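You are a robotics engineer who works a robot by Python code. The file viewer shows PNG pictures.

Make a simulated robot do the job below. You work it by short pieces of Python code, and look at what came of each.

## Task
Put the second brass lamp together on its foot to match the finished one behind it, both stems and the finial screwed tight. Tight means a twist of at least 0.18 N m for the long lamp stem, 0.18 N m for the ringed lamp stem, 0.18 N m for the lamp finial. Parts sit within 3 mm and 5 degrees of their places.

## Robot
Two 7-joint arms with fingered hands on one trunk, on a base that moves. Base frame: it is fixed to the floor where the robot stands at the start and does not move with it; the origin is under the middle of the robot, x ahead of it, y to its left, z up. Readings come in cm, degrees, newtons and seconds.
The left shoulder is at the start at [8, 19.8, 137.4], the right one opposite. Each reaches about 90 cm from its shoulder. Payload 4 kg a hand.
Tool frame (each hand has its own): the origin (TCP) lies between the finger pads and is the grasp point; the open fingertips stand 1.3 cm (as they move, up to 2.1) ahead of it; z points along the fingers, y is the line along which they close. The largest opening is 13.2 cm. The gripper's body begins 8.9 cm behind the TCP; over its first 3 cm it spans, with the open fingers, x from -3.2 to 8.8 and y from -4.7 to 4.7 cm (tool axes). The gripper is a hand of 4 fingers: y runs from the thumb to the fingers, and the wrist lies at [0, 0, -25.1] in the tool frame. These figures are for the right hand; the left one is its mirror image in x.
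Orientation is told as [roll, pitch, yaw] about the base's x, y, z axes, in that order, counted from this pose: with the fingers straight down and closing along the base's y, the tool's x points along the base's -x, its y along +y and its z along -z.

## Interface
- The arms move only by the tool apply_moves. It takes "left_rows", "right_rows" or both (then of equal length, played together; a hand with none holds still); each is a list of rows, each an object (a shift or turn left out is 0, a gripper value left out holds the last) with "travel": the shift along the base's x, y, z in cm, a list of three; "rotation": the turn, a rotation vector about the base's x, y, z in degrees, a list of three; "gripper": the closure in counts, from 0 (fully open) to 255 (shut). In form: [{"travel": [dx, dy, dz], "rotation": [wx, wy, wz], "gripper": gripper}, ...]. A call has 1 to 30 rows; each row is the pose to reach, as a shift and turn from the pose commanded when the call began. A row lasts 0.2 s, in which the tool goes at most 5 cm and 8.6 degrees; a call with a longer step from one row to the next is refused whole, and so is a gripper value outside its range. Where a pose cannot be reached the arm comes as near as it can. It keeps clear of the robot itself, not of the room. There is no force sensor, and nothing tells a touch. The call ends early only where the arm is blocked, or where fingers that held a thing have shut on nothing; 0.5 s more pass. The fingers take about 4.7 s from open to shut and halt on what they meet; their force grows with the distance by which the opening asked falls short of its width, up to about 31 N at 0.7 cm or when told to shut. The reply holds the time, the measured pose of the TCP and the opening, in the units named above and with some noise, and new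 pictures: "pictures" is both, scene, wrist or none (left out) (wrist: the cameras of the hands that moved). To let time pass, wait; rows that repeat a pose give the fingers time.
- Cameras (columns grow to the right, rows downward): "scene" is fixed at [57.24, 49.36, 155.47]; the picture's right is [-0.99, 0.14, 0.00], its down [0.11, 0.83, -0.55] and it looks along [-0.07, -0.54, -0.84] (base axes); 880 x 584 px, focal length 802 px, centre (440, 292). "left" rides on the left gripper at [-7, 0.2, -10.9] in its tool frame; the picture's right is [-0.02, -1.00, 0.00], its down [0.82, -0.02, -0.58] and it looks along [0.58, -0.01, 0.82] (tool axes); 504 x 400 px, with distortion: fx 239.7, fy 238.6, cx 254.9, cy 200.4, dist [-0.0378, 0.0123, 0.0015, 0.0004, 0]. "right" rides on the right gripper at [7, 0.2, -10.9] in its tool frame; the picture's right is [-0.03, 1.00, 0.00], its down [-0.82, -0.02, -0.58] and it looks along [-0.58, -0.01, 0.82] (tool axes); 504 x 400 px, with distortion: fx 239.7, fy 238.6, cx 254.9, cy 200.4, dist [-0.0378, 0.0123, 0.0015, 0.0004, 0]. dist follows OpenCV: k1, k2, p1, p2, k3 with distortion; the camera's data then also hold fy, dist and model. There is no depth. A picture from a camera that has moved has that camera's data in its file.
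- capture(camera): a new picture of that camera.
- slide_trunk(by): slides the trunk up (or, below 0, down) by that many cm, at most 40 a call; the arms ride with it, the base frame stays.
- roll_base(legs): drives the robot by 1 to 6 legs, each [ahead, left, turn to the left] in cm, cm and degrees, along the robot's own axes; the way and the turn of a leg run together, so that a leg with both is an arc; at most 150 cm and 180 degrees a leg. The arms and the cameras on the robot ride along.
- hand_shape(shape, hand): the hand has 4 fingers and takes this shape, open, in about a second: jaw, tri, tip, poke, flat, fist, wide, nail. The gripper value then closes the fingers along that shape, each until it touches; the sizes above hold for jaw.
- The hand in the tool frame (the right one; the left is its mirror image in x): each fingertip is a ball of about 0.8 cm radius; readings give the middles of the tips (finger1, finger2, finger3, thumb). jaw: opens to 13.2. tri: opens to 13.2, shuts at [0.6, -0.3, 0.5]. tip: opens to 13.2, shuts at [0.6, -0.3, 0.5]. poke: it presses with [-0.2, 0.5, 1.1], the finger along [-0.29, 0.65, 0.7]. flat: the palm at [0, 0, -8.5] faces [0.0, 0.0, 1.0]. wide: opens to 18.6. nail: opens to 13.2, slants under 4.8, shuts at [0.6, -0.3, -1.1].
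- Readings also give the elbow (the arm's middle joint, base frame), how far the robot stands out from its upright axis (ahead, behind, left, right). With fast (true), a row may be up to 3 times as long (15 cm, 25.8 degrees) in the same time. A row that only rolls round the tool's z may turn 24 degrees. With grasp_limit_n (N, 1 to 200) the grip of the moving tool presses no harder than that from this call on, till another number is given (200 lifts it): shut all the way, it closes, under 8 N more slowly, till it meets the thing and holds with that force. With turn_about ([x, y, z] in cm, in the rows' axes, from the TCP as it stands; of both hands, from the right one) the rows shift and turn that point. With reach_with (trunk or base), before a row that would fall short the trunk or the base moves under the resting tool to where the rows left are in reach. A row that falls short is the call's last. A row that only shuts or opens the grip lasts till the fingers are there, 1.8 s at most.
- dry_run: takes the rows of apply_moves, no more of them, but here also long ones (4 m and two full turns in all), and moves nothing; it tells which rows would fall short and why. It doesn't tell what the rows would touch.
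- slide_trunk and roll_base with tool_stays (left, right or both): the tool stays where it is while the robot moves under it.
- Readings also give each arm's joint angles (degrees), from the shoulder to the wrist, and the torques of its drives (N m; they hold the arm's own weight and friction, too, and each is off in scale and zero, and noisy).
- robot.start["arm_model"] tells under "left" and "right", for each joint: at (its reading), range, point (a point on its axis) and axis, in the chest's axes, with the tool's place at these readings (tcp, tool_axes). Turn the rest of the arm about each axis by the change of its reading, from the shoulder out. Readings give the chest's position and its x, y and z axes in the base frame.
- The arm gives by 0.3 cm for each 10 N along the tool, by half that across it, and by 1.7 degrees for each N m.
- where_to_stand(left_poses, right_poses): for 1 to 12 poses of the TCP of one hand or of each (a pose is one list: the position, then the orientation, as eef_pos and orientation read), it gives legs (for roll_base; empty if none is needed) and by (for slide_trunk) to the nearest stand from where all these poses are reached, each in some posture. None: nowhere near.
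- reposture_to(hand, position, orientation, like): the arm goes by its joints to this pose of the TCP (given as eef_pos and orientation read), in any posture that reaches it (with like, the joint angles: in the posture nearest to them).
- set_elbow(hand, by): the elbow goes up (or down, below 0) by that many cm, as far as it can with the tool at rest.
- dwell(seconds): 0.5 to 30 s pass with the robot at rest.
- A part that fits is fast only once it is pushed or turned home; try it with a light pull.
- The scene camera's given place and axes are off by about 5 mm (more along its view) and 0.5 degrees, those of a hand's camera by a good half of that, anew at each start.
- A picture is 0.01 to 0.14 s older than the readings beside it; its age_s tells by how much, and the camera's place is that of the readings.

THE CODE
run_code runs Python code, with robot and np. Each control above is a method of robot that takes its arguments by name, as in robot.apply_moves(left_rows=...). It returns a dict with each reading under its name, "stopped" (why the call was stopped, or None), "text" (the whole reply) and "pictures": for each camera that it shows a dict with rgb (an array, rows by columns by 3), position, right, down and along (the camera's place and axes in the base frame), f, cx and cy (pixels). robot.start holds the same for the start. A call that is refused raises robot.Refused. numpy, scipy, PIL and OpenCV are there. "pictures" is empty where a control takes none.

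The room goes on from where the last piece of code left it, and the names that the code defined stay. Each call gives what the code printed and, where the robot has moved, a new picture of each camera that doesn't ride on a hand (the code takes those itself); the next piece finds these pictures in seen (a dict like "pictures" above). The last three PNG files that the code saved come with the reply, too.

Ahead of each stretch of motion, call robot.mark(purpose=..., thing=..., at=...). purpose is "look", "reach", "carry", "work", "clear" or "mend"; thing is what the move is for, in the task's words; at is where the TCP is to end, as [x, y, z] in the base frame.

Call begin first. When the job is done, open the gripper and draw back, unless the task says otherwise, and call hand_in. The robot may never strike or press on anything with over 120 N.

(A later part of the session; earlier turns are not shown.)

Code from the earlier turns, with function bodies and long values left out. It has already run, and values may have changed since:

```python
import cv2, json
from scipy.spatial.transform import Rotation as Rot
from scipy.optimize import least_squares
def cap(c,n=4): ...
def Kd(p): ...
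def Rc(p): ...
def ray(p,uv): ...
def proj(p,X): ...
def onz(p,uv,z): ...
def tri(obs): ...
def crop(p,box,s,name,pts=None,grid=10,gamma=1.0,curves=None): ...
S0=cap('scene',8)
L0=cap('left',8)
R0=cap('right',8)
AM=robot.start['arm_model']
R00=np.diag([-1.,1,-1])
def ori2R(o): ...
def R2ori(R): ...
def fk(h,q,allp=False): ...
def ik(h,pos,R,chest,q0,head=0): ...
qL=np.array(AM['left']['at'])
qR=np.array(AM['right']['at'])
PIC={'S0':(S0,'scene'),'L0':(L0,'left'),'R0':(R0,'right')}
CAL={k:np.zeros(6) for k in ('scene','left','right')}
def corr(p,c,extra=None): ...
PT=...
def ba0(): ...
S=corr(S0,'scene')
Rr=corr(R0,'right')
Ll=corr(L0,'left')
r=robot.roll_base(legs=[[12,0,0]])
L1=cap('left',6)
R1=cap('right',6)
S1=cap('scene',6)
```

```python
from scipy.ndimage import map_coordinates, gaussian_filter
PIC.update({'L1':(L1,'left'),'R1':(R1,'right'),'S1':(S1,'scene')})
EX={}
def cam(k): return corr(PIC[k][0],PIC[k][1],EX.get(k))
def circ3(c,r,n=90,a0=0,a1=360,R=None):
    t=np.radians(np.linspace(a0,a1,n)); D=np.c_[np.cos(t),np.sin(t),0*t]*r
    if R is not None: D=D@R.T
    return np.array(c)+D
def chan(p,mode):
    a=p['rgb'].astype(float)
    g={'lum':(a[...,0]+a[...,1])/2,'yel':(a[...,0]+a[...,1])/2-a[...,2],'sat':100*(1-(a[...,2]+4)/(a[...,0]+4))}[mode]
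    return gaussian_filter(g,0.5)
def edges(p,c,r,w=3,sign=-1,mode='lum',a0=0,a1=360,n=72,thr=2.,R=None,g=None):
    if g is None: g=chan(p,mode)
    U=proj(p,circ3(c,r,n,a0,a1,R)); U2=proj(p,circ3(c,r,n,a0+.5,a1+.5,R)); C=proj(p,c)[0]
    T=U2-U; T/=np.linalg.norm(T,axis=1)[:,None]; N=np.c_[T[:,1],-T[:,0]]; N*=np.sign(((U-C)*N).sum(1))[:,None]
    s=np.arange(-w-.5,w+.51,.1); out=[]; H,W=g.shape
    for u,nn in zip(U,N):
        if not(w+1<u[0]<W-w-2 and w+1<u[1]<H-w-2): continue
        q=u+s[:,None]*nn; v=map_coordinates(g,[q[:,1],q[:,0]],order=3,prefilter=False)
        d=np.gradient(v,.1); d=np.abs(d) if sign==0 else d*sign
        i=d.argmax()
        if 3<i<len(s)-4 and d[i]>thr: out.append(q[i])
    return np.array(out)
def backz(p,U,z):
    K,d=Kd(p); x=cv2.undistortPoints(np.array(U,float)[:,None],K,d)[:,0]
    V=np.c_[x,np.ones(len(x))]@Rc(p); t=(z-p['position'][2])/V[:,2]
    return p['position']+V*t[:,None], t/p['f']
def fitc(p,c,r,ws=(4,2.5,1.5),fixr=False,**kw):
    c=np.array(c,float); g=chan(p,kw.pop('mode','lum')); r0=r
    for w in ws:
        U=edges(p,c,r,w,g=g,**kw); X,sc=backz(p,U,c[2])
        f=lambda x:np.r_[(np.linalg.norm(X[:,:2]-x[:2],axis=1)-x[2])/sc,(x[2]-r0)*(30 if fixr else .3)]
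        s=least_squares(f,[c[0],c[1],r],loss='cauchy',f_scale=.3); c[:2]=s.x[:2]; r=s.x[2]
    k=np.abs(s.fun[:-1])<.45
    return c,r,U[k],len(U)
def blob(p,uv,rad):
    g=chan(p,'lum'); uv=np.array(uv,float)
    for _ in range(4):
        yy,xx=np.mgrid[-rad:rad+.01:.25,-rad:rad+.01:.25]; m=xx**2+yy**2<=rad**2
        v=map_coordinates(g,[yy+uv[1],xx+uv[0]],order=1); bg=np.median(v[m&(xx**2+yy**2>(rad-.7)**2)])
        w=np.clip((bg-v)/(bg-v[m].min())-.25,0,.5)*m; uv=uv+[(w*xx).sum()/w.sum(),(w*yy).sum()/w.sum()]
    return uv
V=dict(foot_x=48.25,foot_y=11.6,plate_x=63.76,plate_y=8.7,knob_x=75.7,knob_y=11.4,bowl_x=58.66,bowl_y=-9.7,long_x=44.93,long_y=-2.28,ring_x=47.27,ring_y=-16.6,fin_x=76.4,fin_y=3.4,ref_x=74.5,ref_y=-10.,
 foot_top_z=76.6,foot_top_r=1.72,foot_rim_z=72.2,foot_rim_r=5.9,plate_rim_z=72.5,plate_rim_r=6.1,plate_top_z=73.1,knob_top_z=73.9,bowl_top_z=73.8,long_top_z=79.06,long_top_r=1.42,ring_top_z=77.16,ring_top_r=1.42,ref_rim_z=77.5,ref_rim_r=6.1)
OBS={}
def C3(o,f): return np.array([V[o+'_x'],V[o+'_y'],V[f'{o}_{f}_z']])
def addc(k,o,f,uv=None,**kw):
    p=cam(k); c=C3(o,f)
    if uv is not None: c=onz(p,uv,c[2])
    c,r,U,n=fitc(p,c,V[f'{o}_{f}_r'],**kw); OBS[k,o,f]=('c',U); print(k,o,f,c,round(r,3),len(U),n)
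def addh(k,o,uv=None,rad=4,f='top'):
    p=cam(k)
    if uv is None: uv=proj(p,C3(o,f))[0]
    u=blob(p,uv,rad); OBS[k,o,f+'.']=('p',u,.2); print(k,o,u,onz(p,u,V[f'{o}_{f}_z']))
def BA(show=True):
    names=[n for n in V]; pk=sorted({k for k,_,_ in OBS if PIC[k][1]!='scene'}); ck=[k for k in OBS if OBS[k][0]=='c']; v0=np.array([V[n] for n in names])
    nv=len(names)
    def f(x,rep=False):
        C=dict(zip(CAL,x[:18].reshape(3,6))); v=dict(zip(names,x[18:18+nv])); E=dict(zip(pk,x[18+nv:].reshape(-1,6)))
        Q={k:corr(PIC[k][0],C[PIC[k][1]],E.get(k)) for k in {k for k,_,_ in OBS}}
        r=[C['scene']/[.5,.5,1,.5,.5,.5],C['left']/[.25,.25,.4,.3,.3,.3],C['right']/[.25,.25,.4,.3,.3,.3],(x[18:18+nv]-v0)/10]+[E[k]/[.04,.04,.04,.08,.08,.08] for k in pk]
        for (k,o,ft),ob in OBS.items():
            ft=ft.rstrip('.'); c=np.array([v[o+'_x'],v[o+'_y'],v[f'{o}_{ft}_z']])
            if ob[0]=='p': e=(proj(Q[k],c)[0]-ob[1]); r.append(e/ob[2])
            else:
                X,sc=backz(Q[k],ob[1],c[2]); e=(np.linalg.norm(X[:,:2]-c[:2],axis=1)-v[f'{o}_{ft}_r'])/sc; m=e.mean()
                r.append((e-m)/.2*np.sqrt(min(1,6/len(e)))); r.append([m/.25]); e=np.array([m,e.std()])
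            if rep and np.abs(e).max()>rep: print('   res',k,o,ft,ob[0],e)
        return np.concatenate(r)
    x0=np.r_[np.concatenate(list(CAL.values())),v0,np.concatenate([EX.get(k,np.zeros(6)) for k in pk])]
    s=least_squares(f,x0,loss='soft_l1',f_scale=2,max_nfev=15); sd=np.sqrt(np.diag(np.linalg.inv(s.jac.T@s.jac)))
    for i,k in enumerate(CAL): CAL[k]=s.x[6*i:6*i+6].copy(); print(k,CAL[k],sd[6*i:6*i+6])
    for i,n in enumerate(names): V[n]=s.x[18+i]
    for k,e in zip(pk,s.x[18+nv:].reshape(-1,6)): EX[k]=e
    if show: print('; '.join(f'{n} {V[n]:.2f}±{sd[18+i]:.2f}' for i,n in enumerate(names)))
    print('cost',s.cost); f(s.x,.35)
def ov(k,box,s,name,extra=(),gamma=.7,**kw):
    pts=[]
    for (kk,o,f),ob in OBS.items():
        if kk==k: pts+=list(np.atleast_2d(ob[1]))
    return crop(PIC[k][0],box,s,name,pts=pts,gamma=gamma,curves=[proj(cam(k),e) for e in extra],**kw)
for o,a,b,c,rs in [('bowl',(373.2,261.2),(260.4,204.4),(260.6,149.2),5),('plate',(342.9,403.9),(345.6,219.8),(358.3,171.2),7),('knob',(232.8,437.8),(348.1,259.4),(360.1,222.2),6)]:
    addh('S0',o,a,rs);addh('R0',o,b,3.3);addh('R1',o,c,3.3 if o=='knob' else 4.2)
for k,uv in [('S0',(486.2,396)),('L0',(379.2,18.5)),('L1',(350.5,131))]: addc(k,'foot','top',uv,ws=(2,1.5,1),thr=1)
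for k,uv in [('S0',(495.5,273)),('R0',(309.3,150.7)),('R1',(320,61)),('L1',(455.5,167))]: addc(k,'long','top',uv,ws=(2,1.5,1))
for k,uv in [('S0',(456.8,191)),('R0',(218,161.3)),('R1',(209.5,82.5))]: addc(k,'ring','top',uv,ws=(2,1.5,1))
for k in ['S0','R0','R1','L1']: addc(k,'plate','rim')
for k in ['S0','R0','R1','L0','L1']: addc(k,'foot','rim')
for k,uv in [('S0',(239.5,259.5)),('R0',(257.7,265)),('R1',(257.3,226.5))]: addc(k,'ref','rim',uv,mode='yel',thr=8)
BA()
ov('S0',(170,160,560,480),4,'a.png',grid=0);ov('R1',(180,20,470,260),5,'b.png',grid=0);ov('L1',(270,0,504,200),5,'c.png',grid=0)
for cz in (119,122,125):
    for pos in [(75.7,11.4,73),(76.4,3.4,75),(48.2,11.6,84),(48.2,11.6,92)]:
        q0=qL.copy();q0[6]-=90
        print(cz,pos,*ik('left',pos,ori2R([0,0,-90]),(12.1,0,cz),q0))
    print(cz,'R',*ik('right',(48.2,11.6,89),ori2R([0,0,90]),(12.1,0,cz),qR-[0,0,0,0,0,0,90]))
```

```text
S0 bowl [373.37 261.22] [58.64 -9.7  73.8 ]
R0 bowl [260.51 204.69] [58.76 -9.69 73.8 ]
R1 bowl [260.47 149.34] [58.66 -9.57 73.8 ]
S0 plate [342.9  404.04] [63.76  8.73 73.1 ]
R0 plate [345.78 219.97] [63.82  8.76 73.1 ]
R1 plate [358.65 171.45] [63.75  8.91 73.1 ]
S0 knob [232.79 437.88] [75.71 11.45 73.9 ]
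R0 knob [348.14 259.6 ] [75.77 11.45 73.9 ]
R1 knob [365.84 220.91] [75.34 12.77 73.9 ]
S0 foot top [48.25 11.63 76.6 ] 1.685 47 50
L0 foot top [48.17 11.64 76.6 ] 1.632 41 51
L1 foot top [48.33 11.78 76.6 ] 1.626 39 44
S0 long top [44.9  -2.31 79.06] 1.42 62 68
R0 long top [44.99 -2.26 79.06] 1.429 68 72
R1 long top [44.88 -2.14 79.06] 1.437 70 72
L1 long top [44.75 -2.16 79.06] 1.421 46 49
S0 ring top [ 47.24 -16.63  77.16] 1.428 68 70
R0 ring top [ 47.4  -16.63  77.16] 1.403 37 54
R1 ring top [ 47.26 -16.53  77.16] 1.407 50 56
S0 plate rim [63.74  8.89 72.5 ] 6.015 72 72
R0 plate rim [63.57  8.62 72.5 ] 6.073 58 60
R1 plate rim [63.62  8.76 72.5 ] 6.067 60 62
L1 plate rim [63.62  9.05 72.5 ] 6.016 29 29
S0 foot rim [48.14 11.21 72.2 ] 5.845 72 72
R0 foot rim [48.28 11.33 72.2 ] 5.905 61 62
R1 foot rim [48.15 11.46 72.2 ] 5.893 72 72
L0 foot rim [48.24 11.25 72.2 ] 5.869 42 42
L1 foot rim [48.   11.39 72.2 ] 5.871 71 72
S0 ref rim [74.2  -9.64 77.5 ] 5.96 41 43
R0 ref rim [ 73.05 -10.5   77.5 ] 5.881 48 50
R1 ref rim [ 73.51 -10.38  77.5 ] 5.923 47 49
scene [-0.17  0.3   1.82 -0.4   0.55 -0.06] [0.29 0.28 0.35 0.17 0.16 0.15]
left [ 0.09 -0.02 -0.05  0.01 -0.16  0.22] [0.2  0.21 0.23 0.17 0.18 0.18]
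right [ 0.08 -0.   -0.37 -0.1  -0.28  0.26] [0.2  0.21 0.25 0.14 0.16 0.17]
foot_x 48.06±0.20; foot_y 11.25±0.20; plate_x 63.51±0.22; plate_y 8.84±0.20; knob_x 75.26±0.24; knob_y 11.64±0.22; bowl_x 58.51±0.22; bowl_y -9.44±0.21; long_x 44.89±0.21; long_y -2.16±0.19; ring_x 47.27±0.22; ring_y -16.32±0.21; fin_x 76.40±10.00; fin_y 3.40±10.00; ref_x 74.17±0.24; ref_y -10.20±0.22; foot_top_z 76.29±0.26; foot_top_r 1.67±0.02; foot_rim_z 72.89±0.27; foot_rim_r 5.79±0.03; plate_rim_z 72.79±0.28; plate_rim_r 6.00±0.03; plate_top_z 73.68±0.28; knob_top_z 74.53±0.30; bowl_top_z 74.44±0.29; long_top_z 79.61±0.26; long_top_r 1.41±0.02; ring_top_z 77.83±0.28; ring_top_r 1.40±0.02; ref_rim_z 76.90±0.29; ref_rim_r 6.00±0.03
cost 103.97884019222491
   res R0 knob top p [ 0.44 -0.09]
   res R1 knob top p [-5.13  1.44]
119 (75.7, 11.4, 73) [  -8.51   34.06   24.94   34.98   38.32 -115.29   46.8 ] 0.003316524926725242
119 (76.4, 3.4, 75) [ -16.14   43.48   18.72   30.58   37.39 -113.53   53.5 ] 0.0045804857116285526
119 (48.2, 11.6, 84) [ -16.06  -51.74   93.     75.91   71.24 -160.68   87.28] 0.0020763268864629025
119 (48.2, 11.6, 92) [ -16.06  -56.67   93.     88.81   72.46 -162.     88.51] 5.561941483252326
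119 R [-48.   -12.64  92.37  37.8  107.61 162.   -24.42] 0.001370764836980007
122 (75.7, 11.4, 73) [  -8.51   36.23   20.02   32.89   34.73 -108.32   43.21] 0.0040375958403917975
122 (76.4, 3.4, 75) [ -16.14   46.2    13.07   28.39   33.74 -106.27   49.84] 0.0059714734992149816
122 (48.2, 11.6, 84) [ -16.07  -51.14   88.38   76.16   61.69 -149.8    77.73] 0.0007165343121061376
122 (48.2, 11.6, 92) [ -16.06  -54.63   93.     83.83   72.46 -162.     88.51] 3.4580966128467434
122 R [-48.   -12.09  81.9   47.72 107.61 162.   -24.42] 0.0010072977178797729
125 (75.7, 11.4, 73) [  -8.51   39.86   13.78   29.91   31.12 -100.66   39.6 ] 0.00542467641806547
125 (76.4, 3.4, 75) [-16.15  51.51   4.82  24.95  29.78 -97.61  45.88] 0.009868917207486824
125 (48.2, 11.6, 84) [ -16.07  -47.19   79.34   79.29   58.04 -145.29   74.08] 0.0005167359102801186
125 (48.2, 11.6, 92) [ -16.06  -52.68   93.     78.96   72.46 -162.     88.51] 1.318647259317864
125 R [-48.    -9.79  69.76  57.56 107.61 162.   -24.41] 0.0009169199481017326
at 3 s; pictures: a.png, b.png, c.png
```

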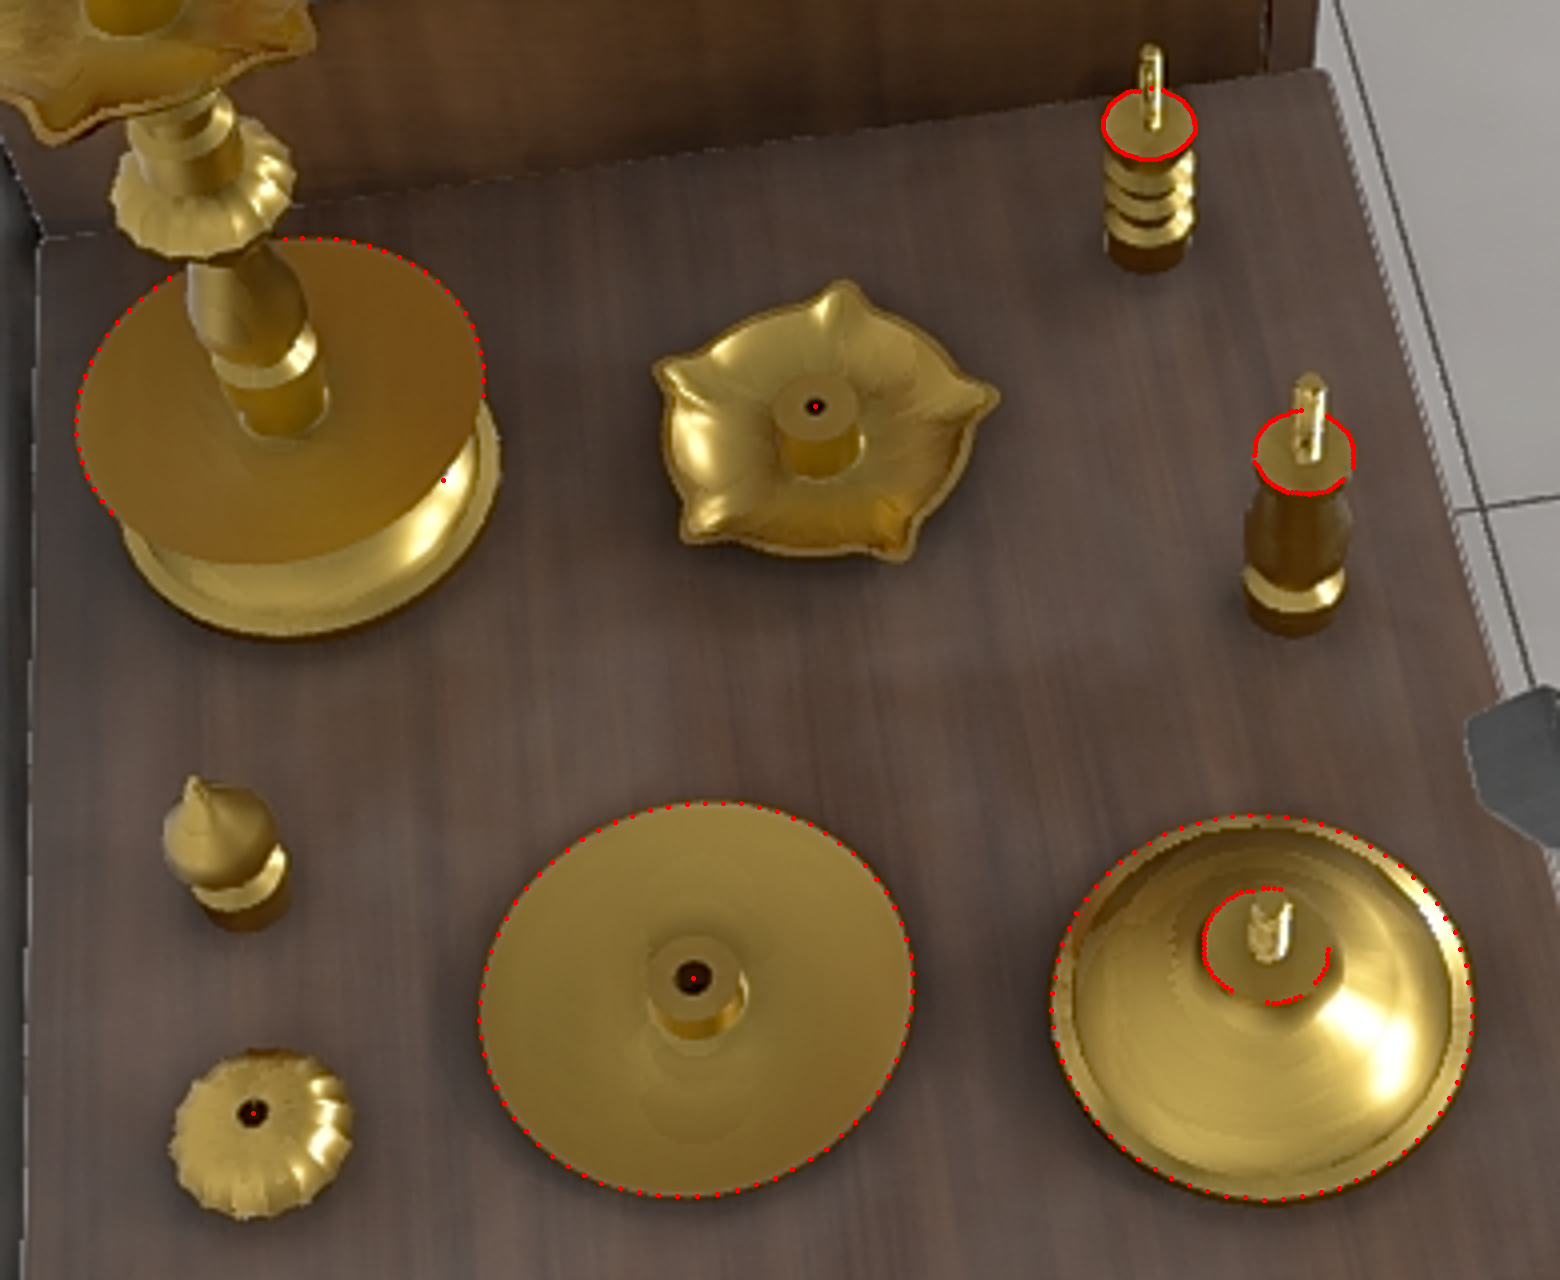

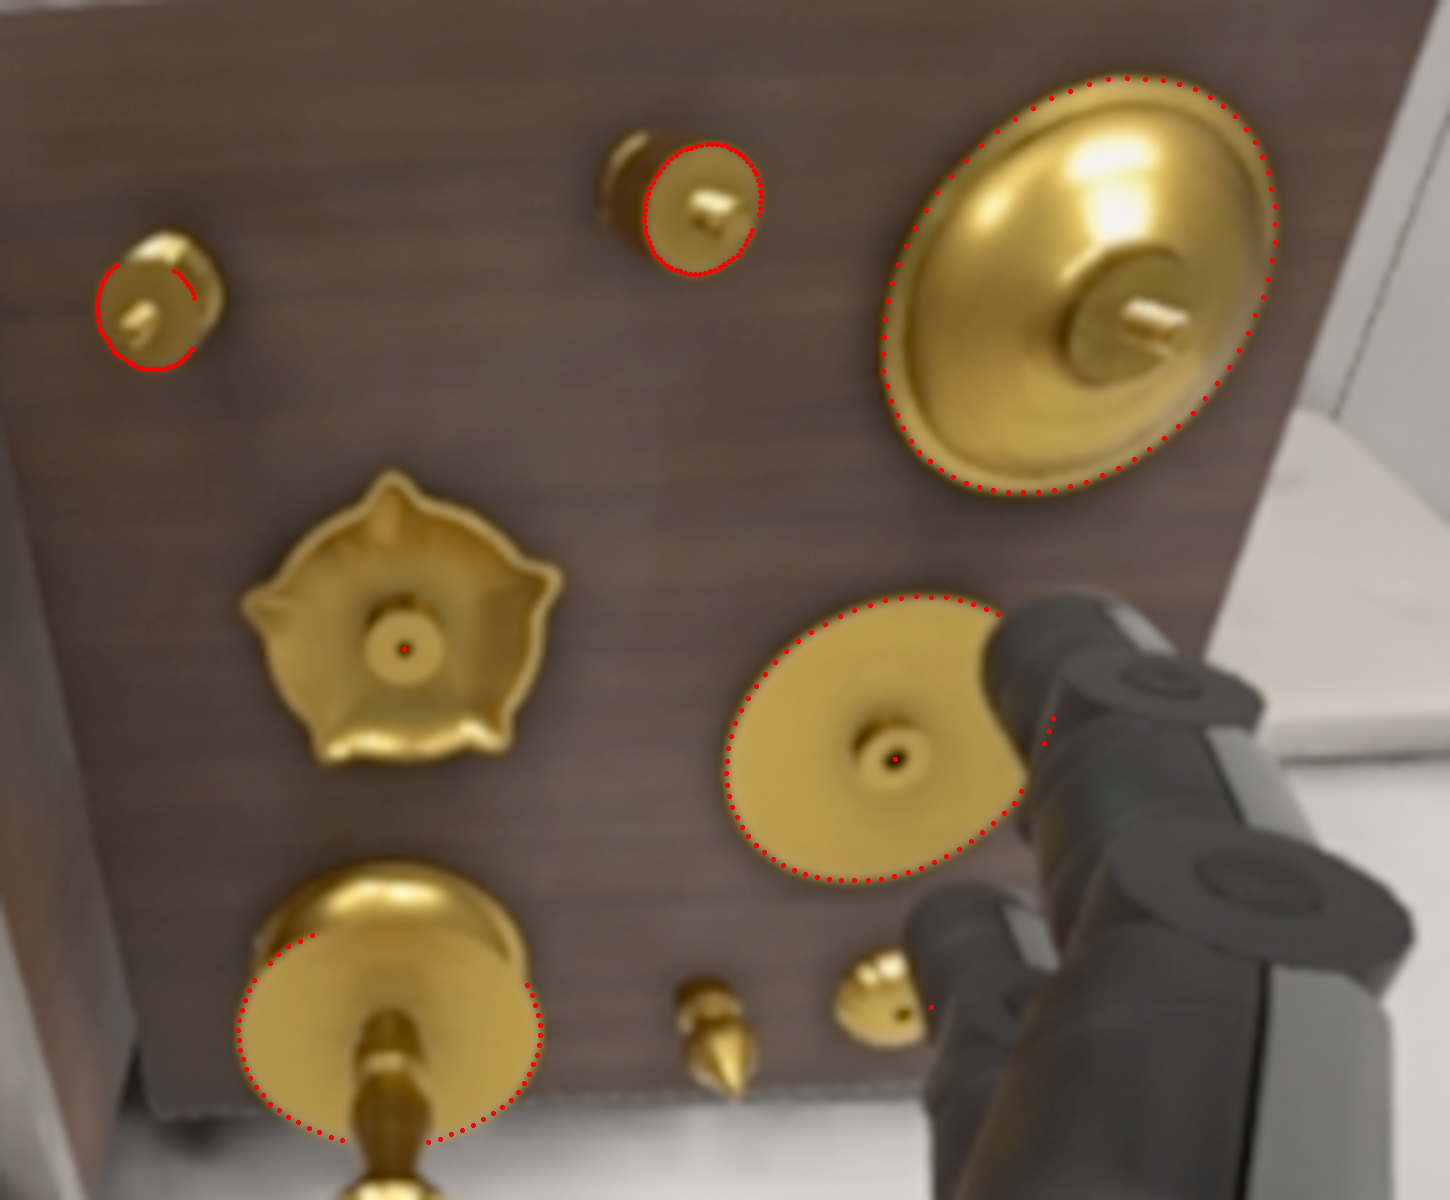

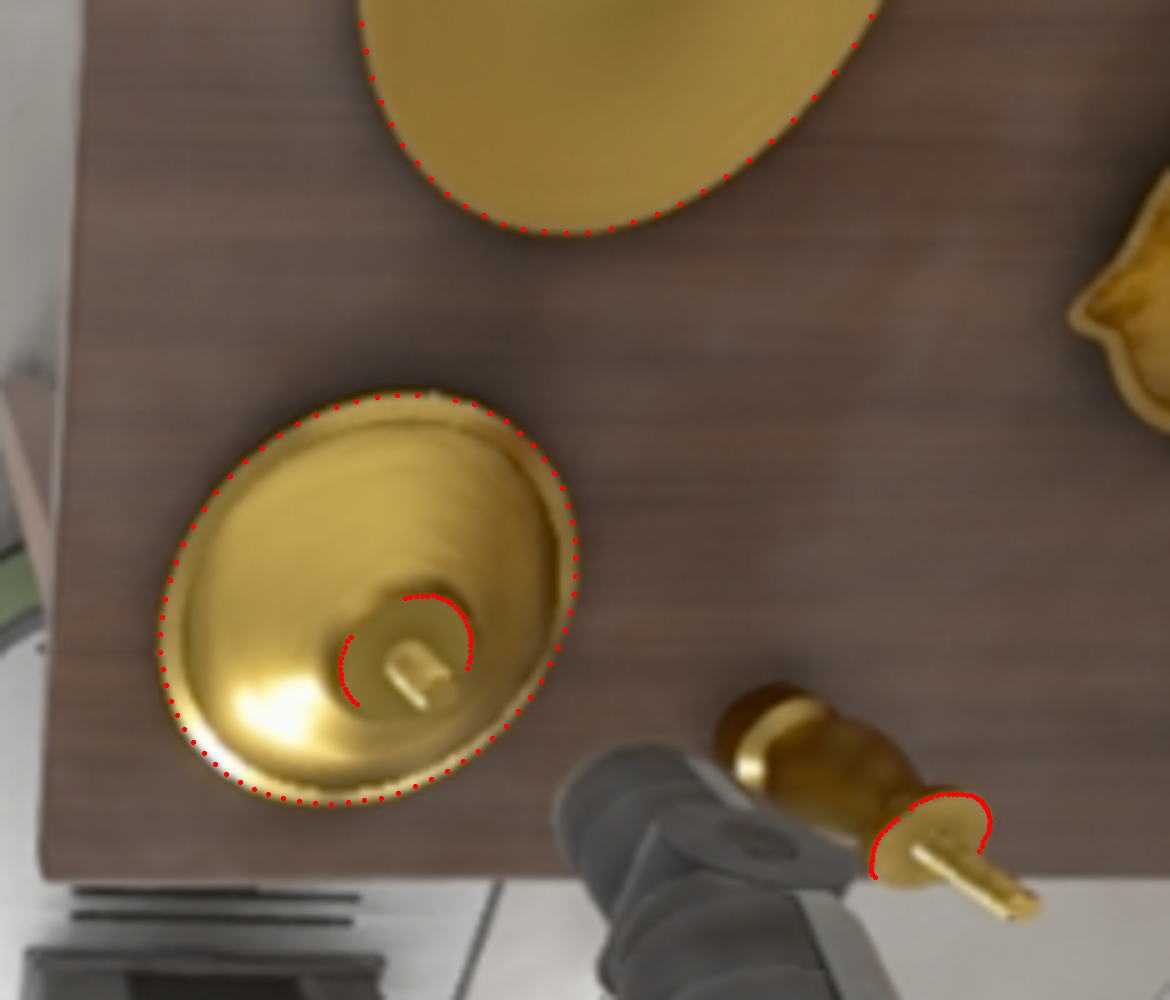

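```python
del OBS['R1','knob','top.']
robot.mark(purpose='reach',thing='lamp drip plate',at=[51.2,23.9,82.8])
r=robot.slide_trunk(by=-13); ST=r; print(r['text'])
def take(k,c,n=6):
    PIC[k]=(cap(c,n),c); PIC[k][0]['st']={a:b for a,b in ST.items() if a not in('pictures','text')}; return PIC[k][0]
take('L2','left');take('R2','right');take('S2','scene')
def tool(h,st=None):
    st=st or ST; return np.array(st[h+'_eef_pos']),ori2R(st[h+'_orientation'])
def tips(h,st=None):
    st=st or ST; p,R=tool(h,st); return p+np.array(st[h+'_fingertips'])@R.T
def sph(p,c,r=.8):
    v=c-p['position'];v/=np.linalg.norm(v); a=np.cross(v,[.1,.9,.2]);a/=np.linalg.norm(a); b=np.cross(v,a)
    return circ3(c,r,40,R=np.c_[a,b,v])
ov('L2',(0,0,504,400),3,'a.png',extra=[sph(cam('L2'),t) for t in tips('left')],grid=0)
ov('R2',(0,0,504,400),3,'b.png',extra=[sph(cam('R2'),t) for t in tips('right')],grid=0)
ov('S2',(300,0,700,584),3,'c.png',extra=[sph(cam('S2'),t) for t in np.r_[tips('right'),tips('left')]],grid=0)
```

```text
time_s: 4.7
left_eef_pos: [50.97, 23.72, 82.86]
left_orientation: [0.0, 0.1, 0.0]
left_gripper_width: 13.2
left_shape: jaw
left_fingertips: [[-1.82, 7.44, 0.54], [1.88, 7.43, 0.57], [1.78, -7.33, 0.49], [-1.84, -7.42, 0.5]]
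left_joint angles: [7.4, -38.0, 71.6, 79.5, 60.8, -148.9, 143.4]
left_joint torques: [-0.1, 5.36, 10.66, 5.9, -0.03, 0.23, -0.14]
left_elbow: [21.65, 19.94, 99.65]
right_eef_pos: [49.22, -10.4, 89.25]
right_orientation: [-0.2, 0.2, 0.0]
right_gripper_width: 13.21
right_shape: jaw
right_fingertips: [[1.8, 7.37, 0.45], [-1.81, 7.42, 0.52], [-1.75, -7.41, 0.57], [1.82, -7.47, 0.52]]
right_joint angles: [-17.7, -45.1, 88.4, 74.7, 105.2, 164.5, 32.9]
right_joint torques: [0.57, 7.27, 13.15, 4.75, 0.16, -0.07, 0.02]
right_elbow: [21.94, -18.97, 103.17]
trunk travel left (down, up): [-65.3, 18.7]
robot x, y, heading: [11.51, -0.06, 0.1]
stands out: [48.7, 27.5, 32.2, 30.3]
chest position: [11.92, -0.04, 124.76]
chest axes: [[1.0, 0.0, -0.001], [0.0, 1.0, -0.0002], [0.001, 0.0002, 1.0]]
at 5 s; pictures: scene, a.png, b.png, c.png
```

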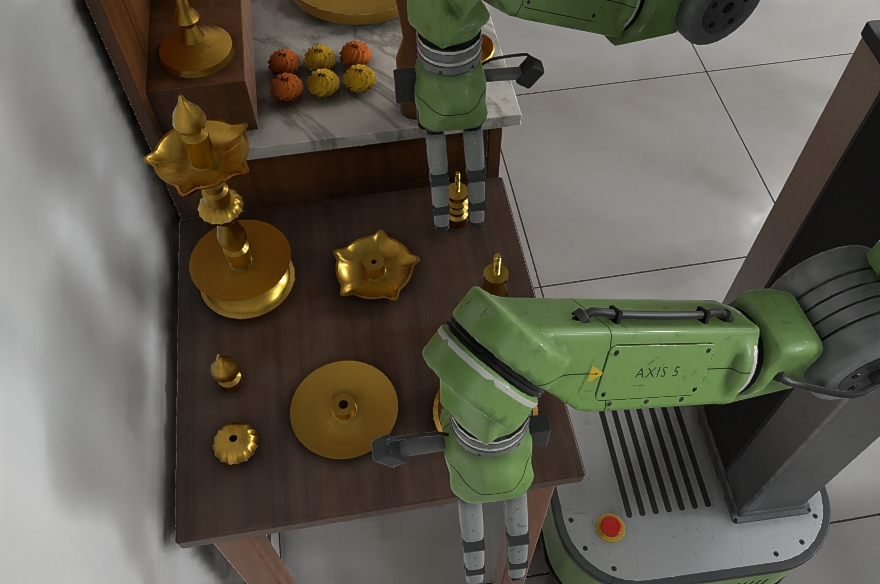

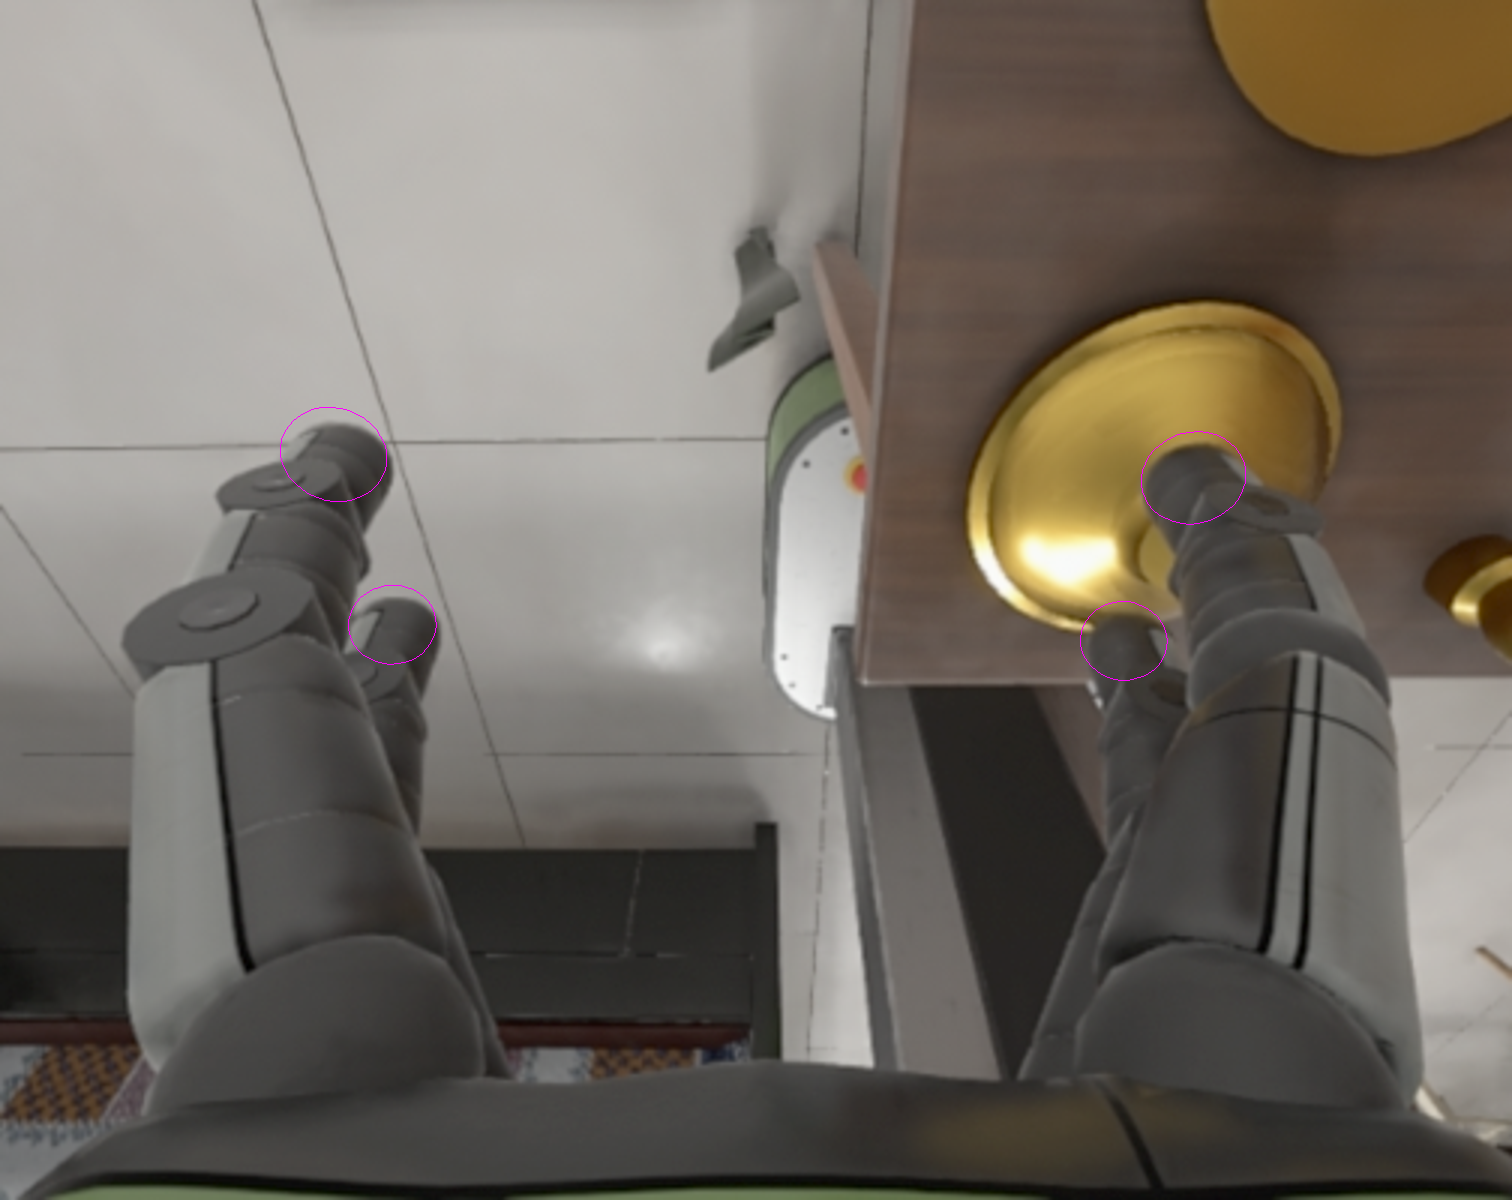

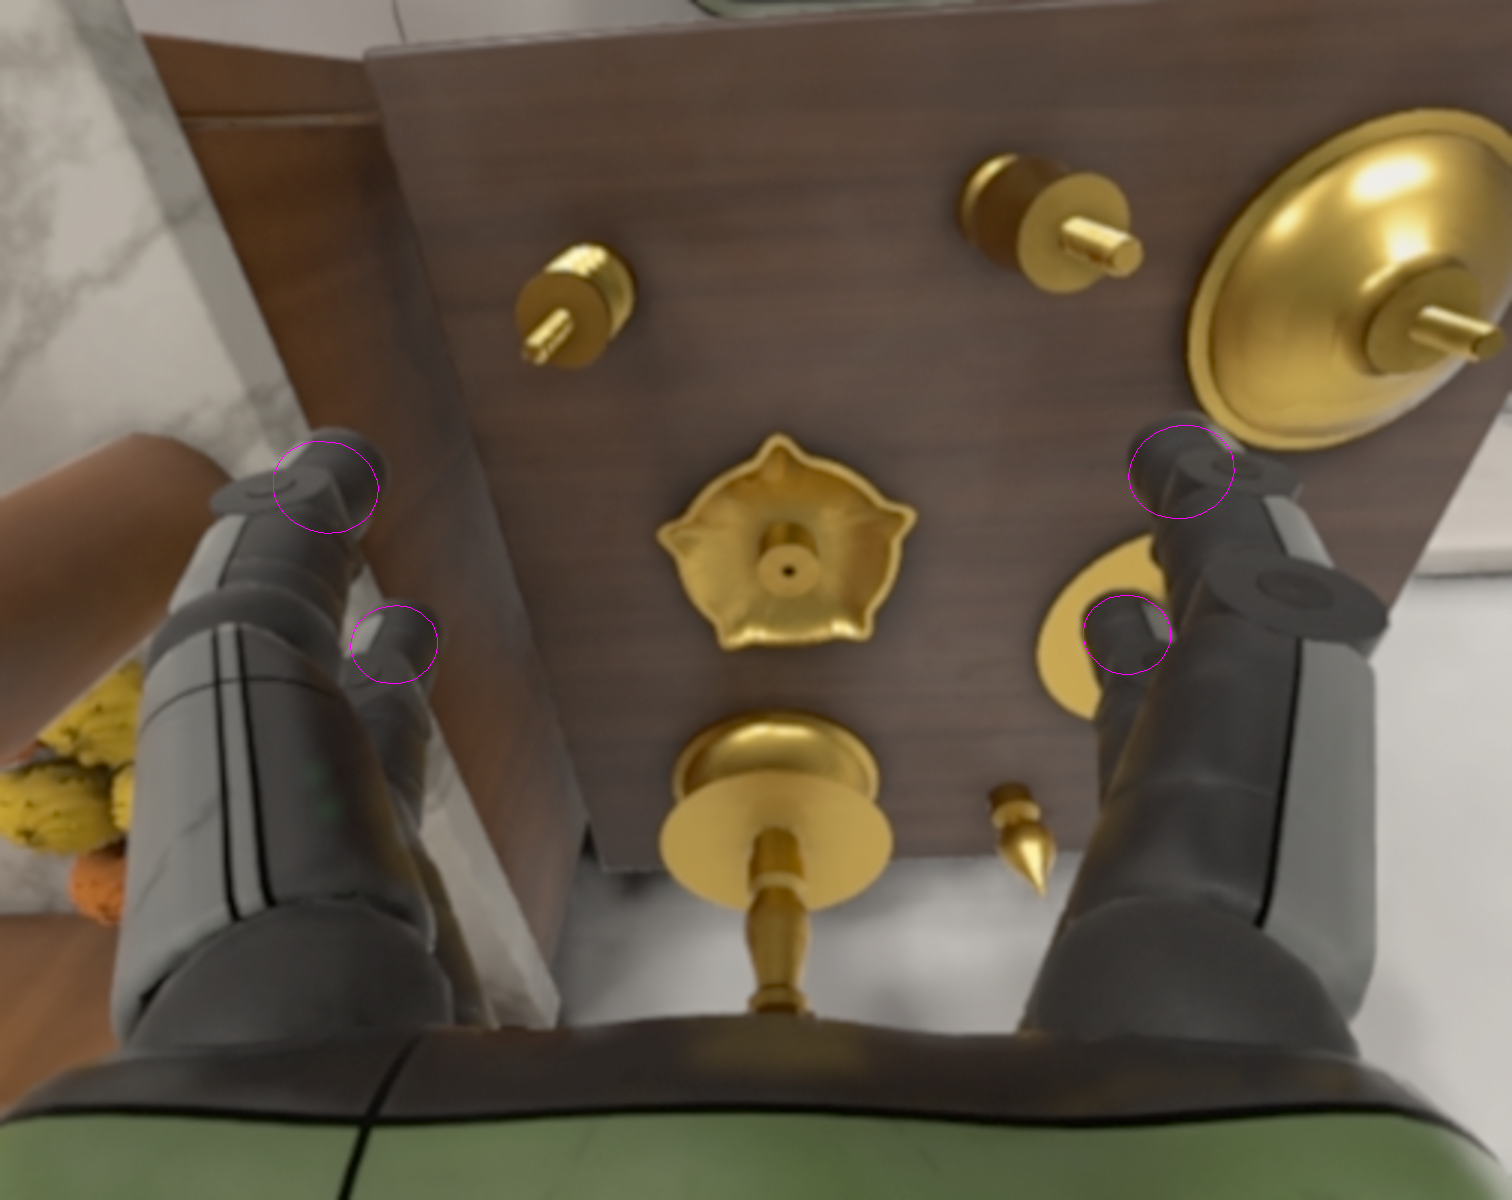

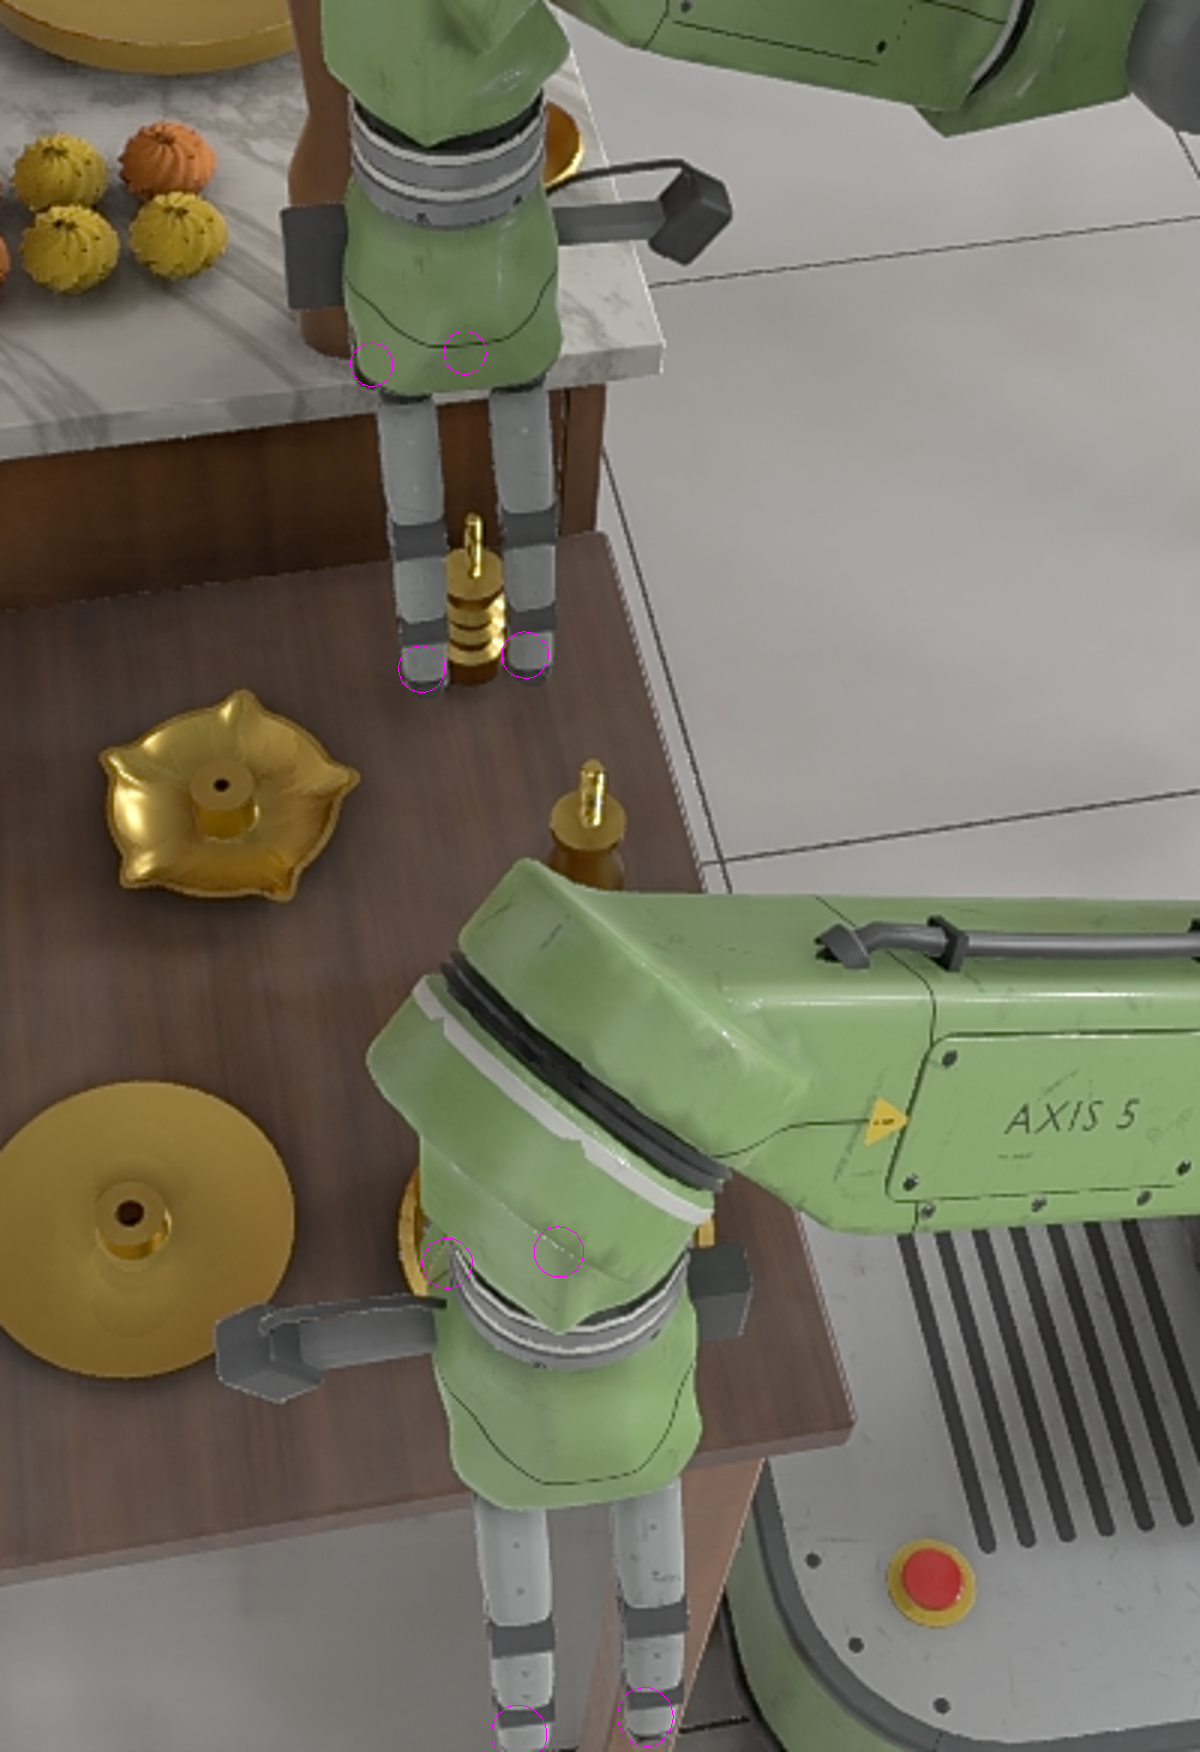

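```python
CMD={'left':[np.array(ST['left_eef_pos']),ori2R([0.03,0.07,0.05])],'right':[np.array(ST['right_eef_pos']),ori2R([-.2,.15,0])]}
GR={'left':0,'right':0}; LOG=[]
def G(w): return int(round(np.clip(255*(1-w/13.2),0,255)))
def brief(h,r=None):
    r=r or ST
    print(f"t{r['time_s']} {h} stop={r['stopped']} pos {r[h+'_eef_pos']} cmd {CMD[h][0]} ori {r[h+'_orientation']} w {r[h+'_gripper_width']} chest {r['chest position']}\n   tips {r[h+'_fingertips']}\n   q {r[h+'_joint angles']} tq {r[h+'_joint torques']}")
def mkrows(h,poses):
    p0,Ra=CMD[h]; rows=[]
    for p,R,g in poses:
        d={'travel':[float(x) for x in np.array(p)-p0],'rotation':[float(x) for x in Rot.from_matrix(R@Ra.T).as_rotvec(degrees=True)]}
        if g is not None: d['gripper']=int(g)
        rows.append(d)
    return rows
def play(left=None,right=None,dry=False,quiet=False,**kw):
    global ST
    T={h:list(t) for h,t in(('left',left),('right',right)) if t}
    n=max(len(t) for t in T.values())
    for t in T.values(): t+= [t[-1]]*(n-len(t))
    args={h+'_rows':mkrows(h,t) for h,t in T.items()}
    if dry: r=robot.dry_run(**args); print(r['text']); return r
    r=robot.apply_moves(**args,**kw); ST=r; LOG.append({a:b for a,b in r.items() if a!='pictures'})
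    for h,t in T.items():
        CMD[h]=[np.array(t[-1][0],float),t[-1][1]]
        gs=[g for _,_,g in t if g is not None]
        if gs: GR[h]=gs[-1]
        if not quiet: brief(h)
    extra=[l for l in r['text'].split('\n') if l.split(':')[0] not in robot.start]
    if r['stopped'] or extra: print('!!',r['stopped'],extra)
    return r
def ease(n):
    t=np.arange(1,n+1)/n; return t*t*(3-2*t)
def path(h,pts,yaw=None,g=None,n=10,rp=(0,0),yr=(0,1),gr=(0,1),start=None):
    """smooth Bezier from the commanded pose over control points; yaw is unwrapped from the present one"""
    p0,Ra=start or CMD[h]; C=np.array([p0]+list(pts),float); o0=R2ori(Ra)
    dy=0 if yaw is None else (yaw[0] if isinstance(yaw,list) else (yaw-o0[2]+180)%360-180)
    o1=np.array([*(rp if rp is not None else o0[:2]),o0[2]+dy]); out=[]
    for i,s in enumerate(ease(n)):
        D=C.copy()
        while len(D)>1: D=D[:-1]*(1-s)+D[1:]*s
        sy=np.clip((s-yr[0])/(yr[1]-yr[0]),0,1); sg=np.clip(((i+1)/n-gr[0])/(gr[1]-gr[0]),0,1)
        out.append((D[0],ori2R(o0+(o1-o0)*sy),None if g is None else round(GR[h]+(g-GR[h])*sg)))
    return out
t=path('left',[(60,15,83),(63.7,8.85,80)],yaw=-90,g=G(4.5),n=16)
play(left=t,dry=True)
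robot.mark(purpose='reach',thing='lamp drip plate',at=[63.7,8.85,80])
play(left=t)
take('L3','left');take('S3','scene')
ov('L3',(0,0,504,400),3,'a.png',extra=[sph(cam('L3'),t) for t in tips('left')]+[circ3(C3('plate','rim'),6),circ3(C3('plate','top'),1.3)],grid=0)
ov('S3',(230,250,480,480),5,'c.png',extra=[sph(cam('S3'),t) for t in tips('left')],grid=0)
```

```text
every row is in reach
left fingertips at the last pose, as now bent (base frame): [[71.1, 7.2, 79.6], [71.2, 10.8, 79.6], [56.4, 10.8, 79.6], [56.3, 7.2, 79.6]]
t8.6 left stop=None pos [63.71, 9.02, 80.09] cmd [63.7   8.85 80.  ] ori [-0.1, 0.1, -89.8] w 4.37 chest [12.04, 0.03, 124.71]
   tips [[-1.8, 2.92, 0.56], [1.78, 2.97, 0.46], [1.78, -2.91, 0.53], [-1.78, -3.06, 0.5]]
   q [-13.8, 2.5, 42.4, 64.4, 54.6, -140.8, 68.6] tq [-0.11, 12.08, 11.91, 6.14, 0.07, 0.15, -0.04]
!! None ["left joints allow a turn about the tool's z of: [250.0, -110.0]"]
at 9 s; pictures: scene, a.png, c.png
```

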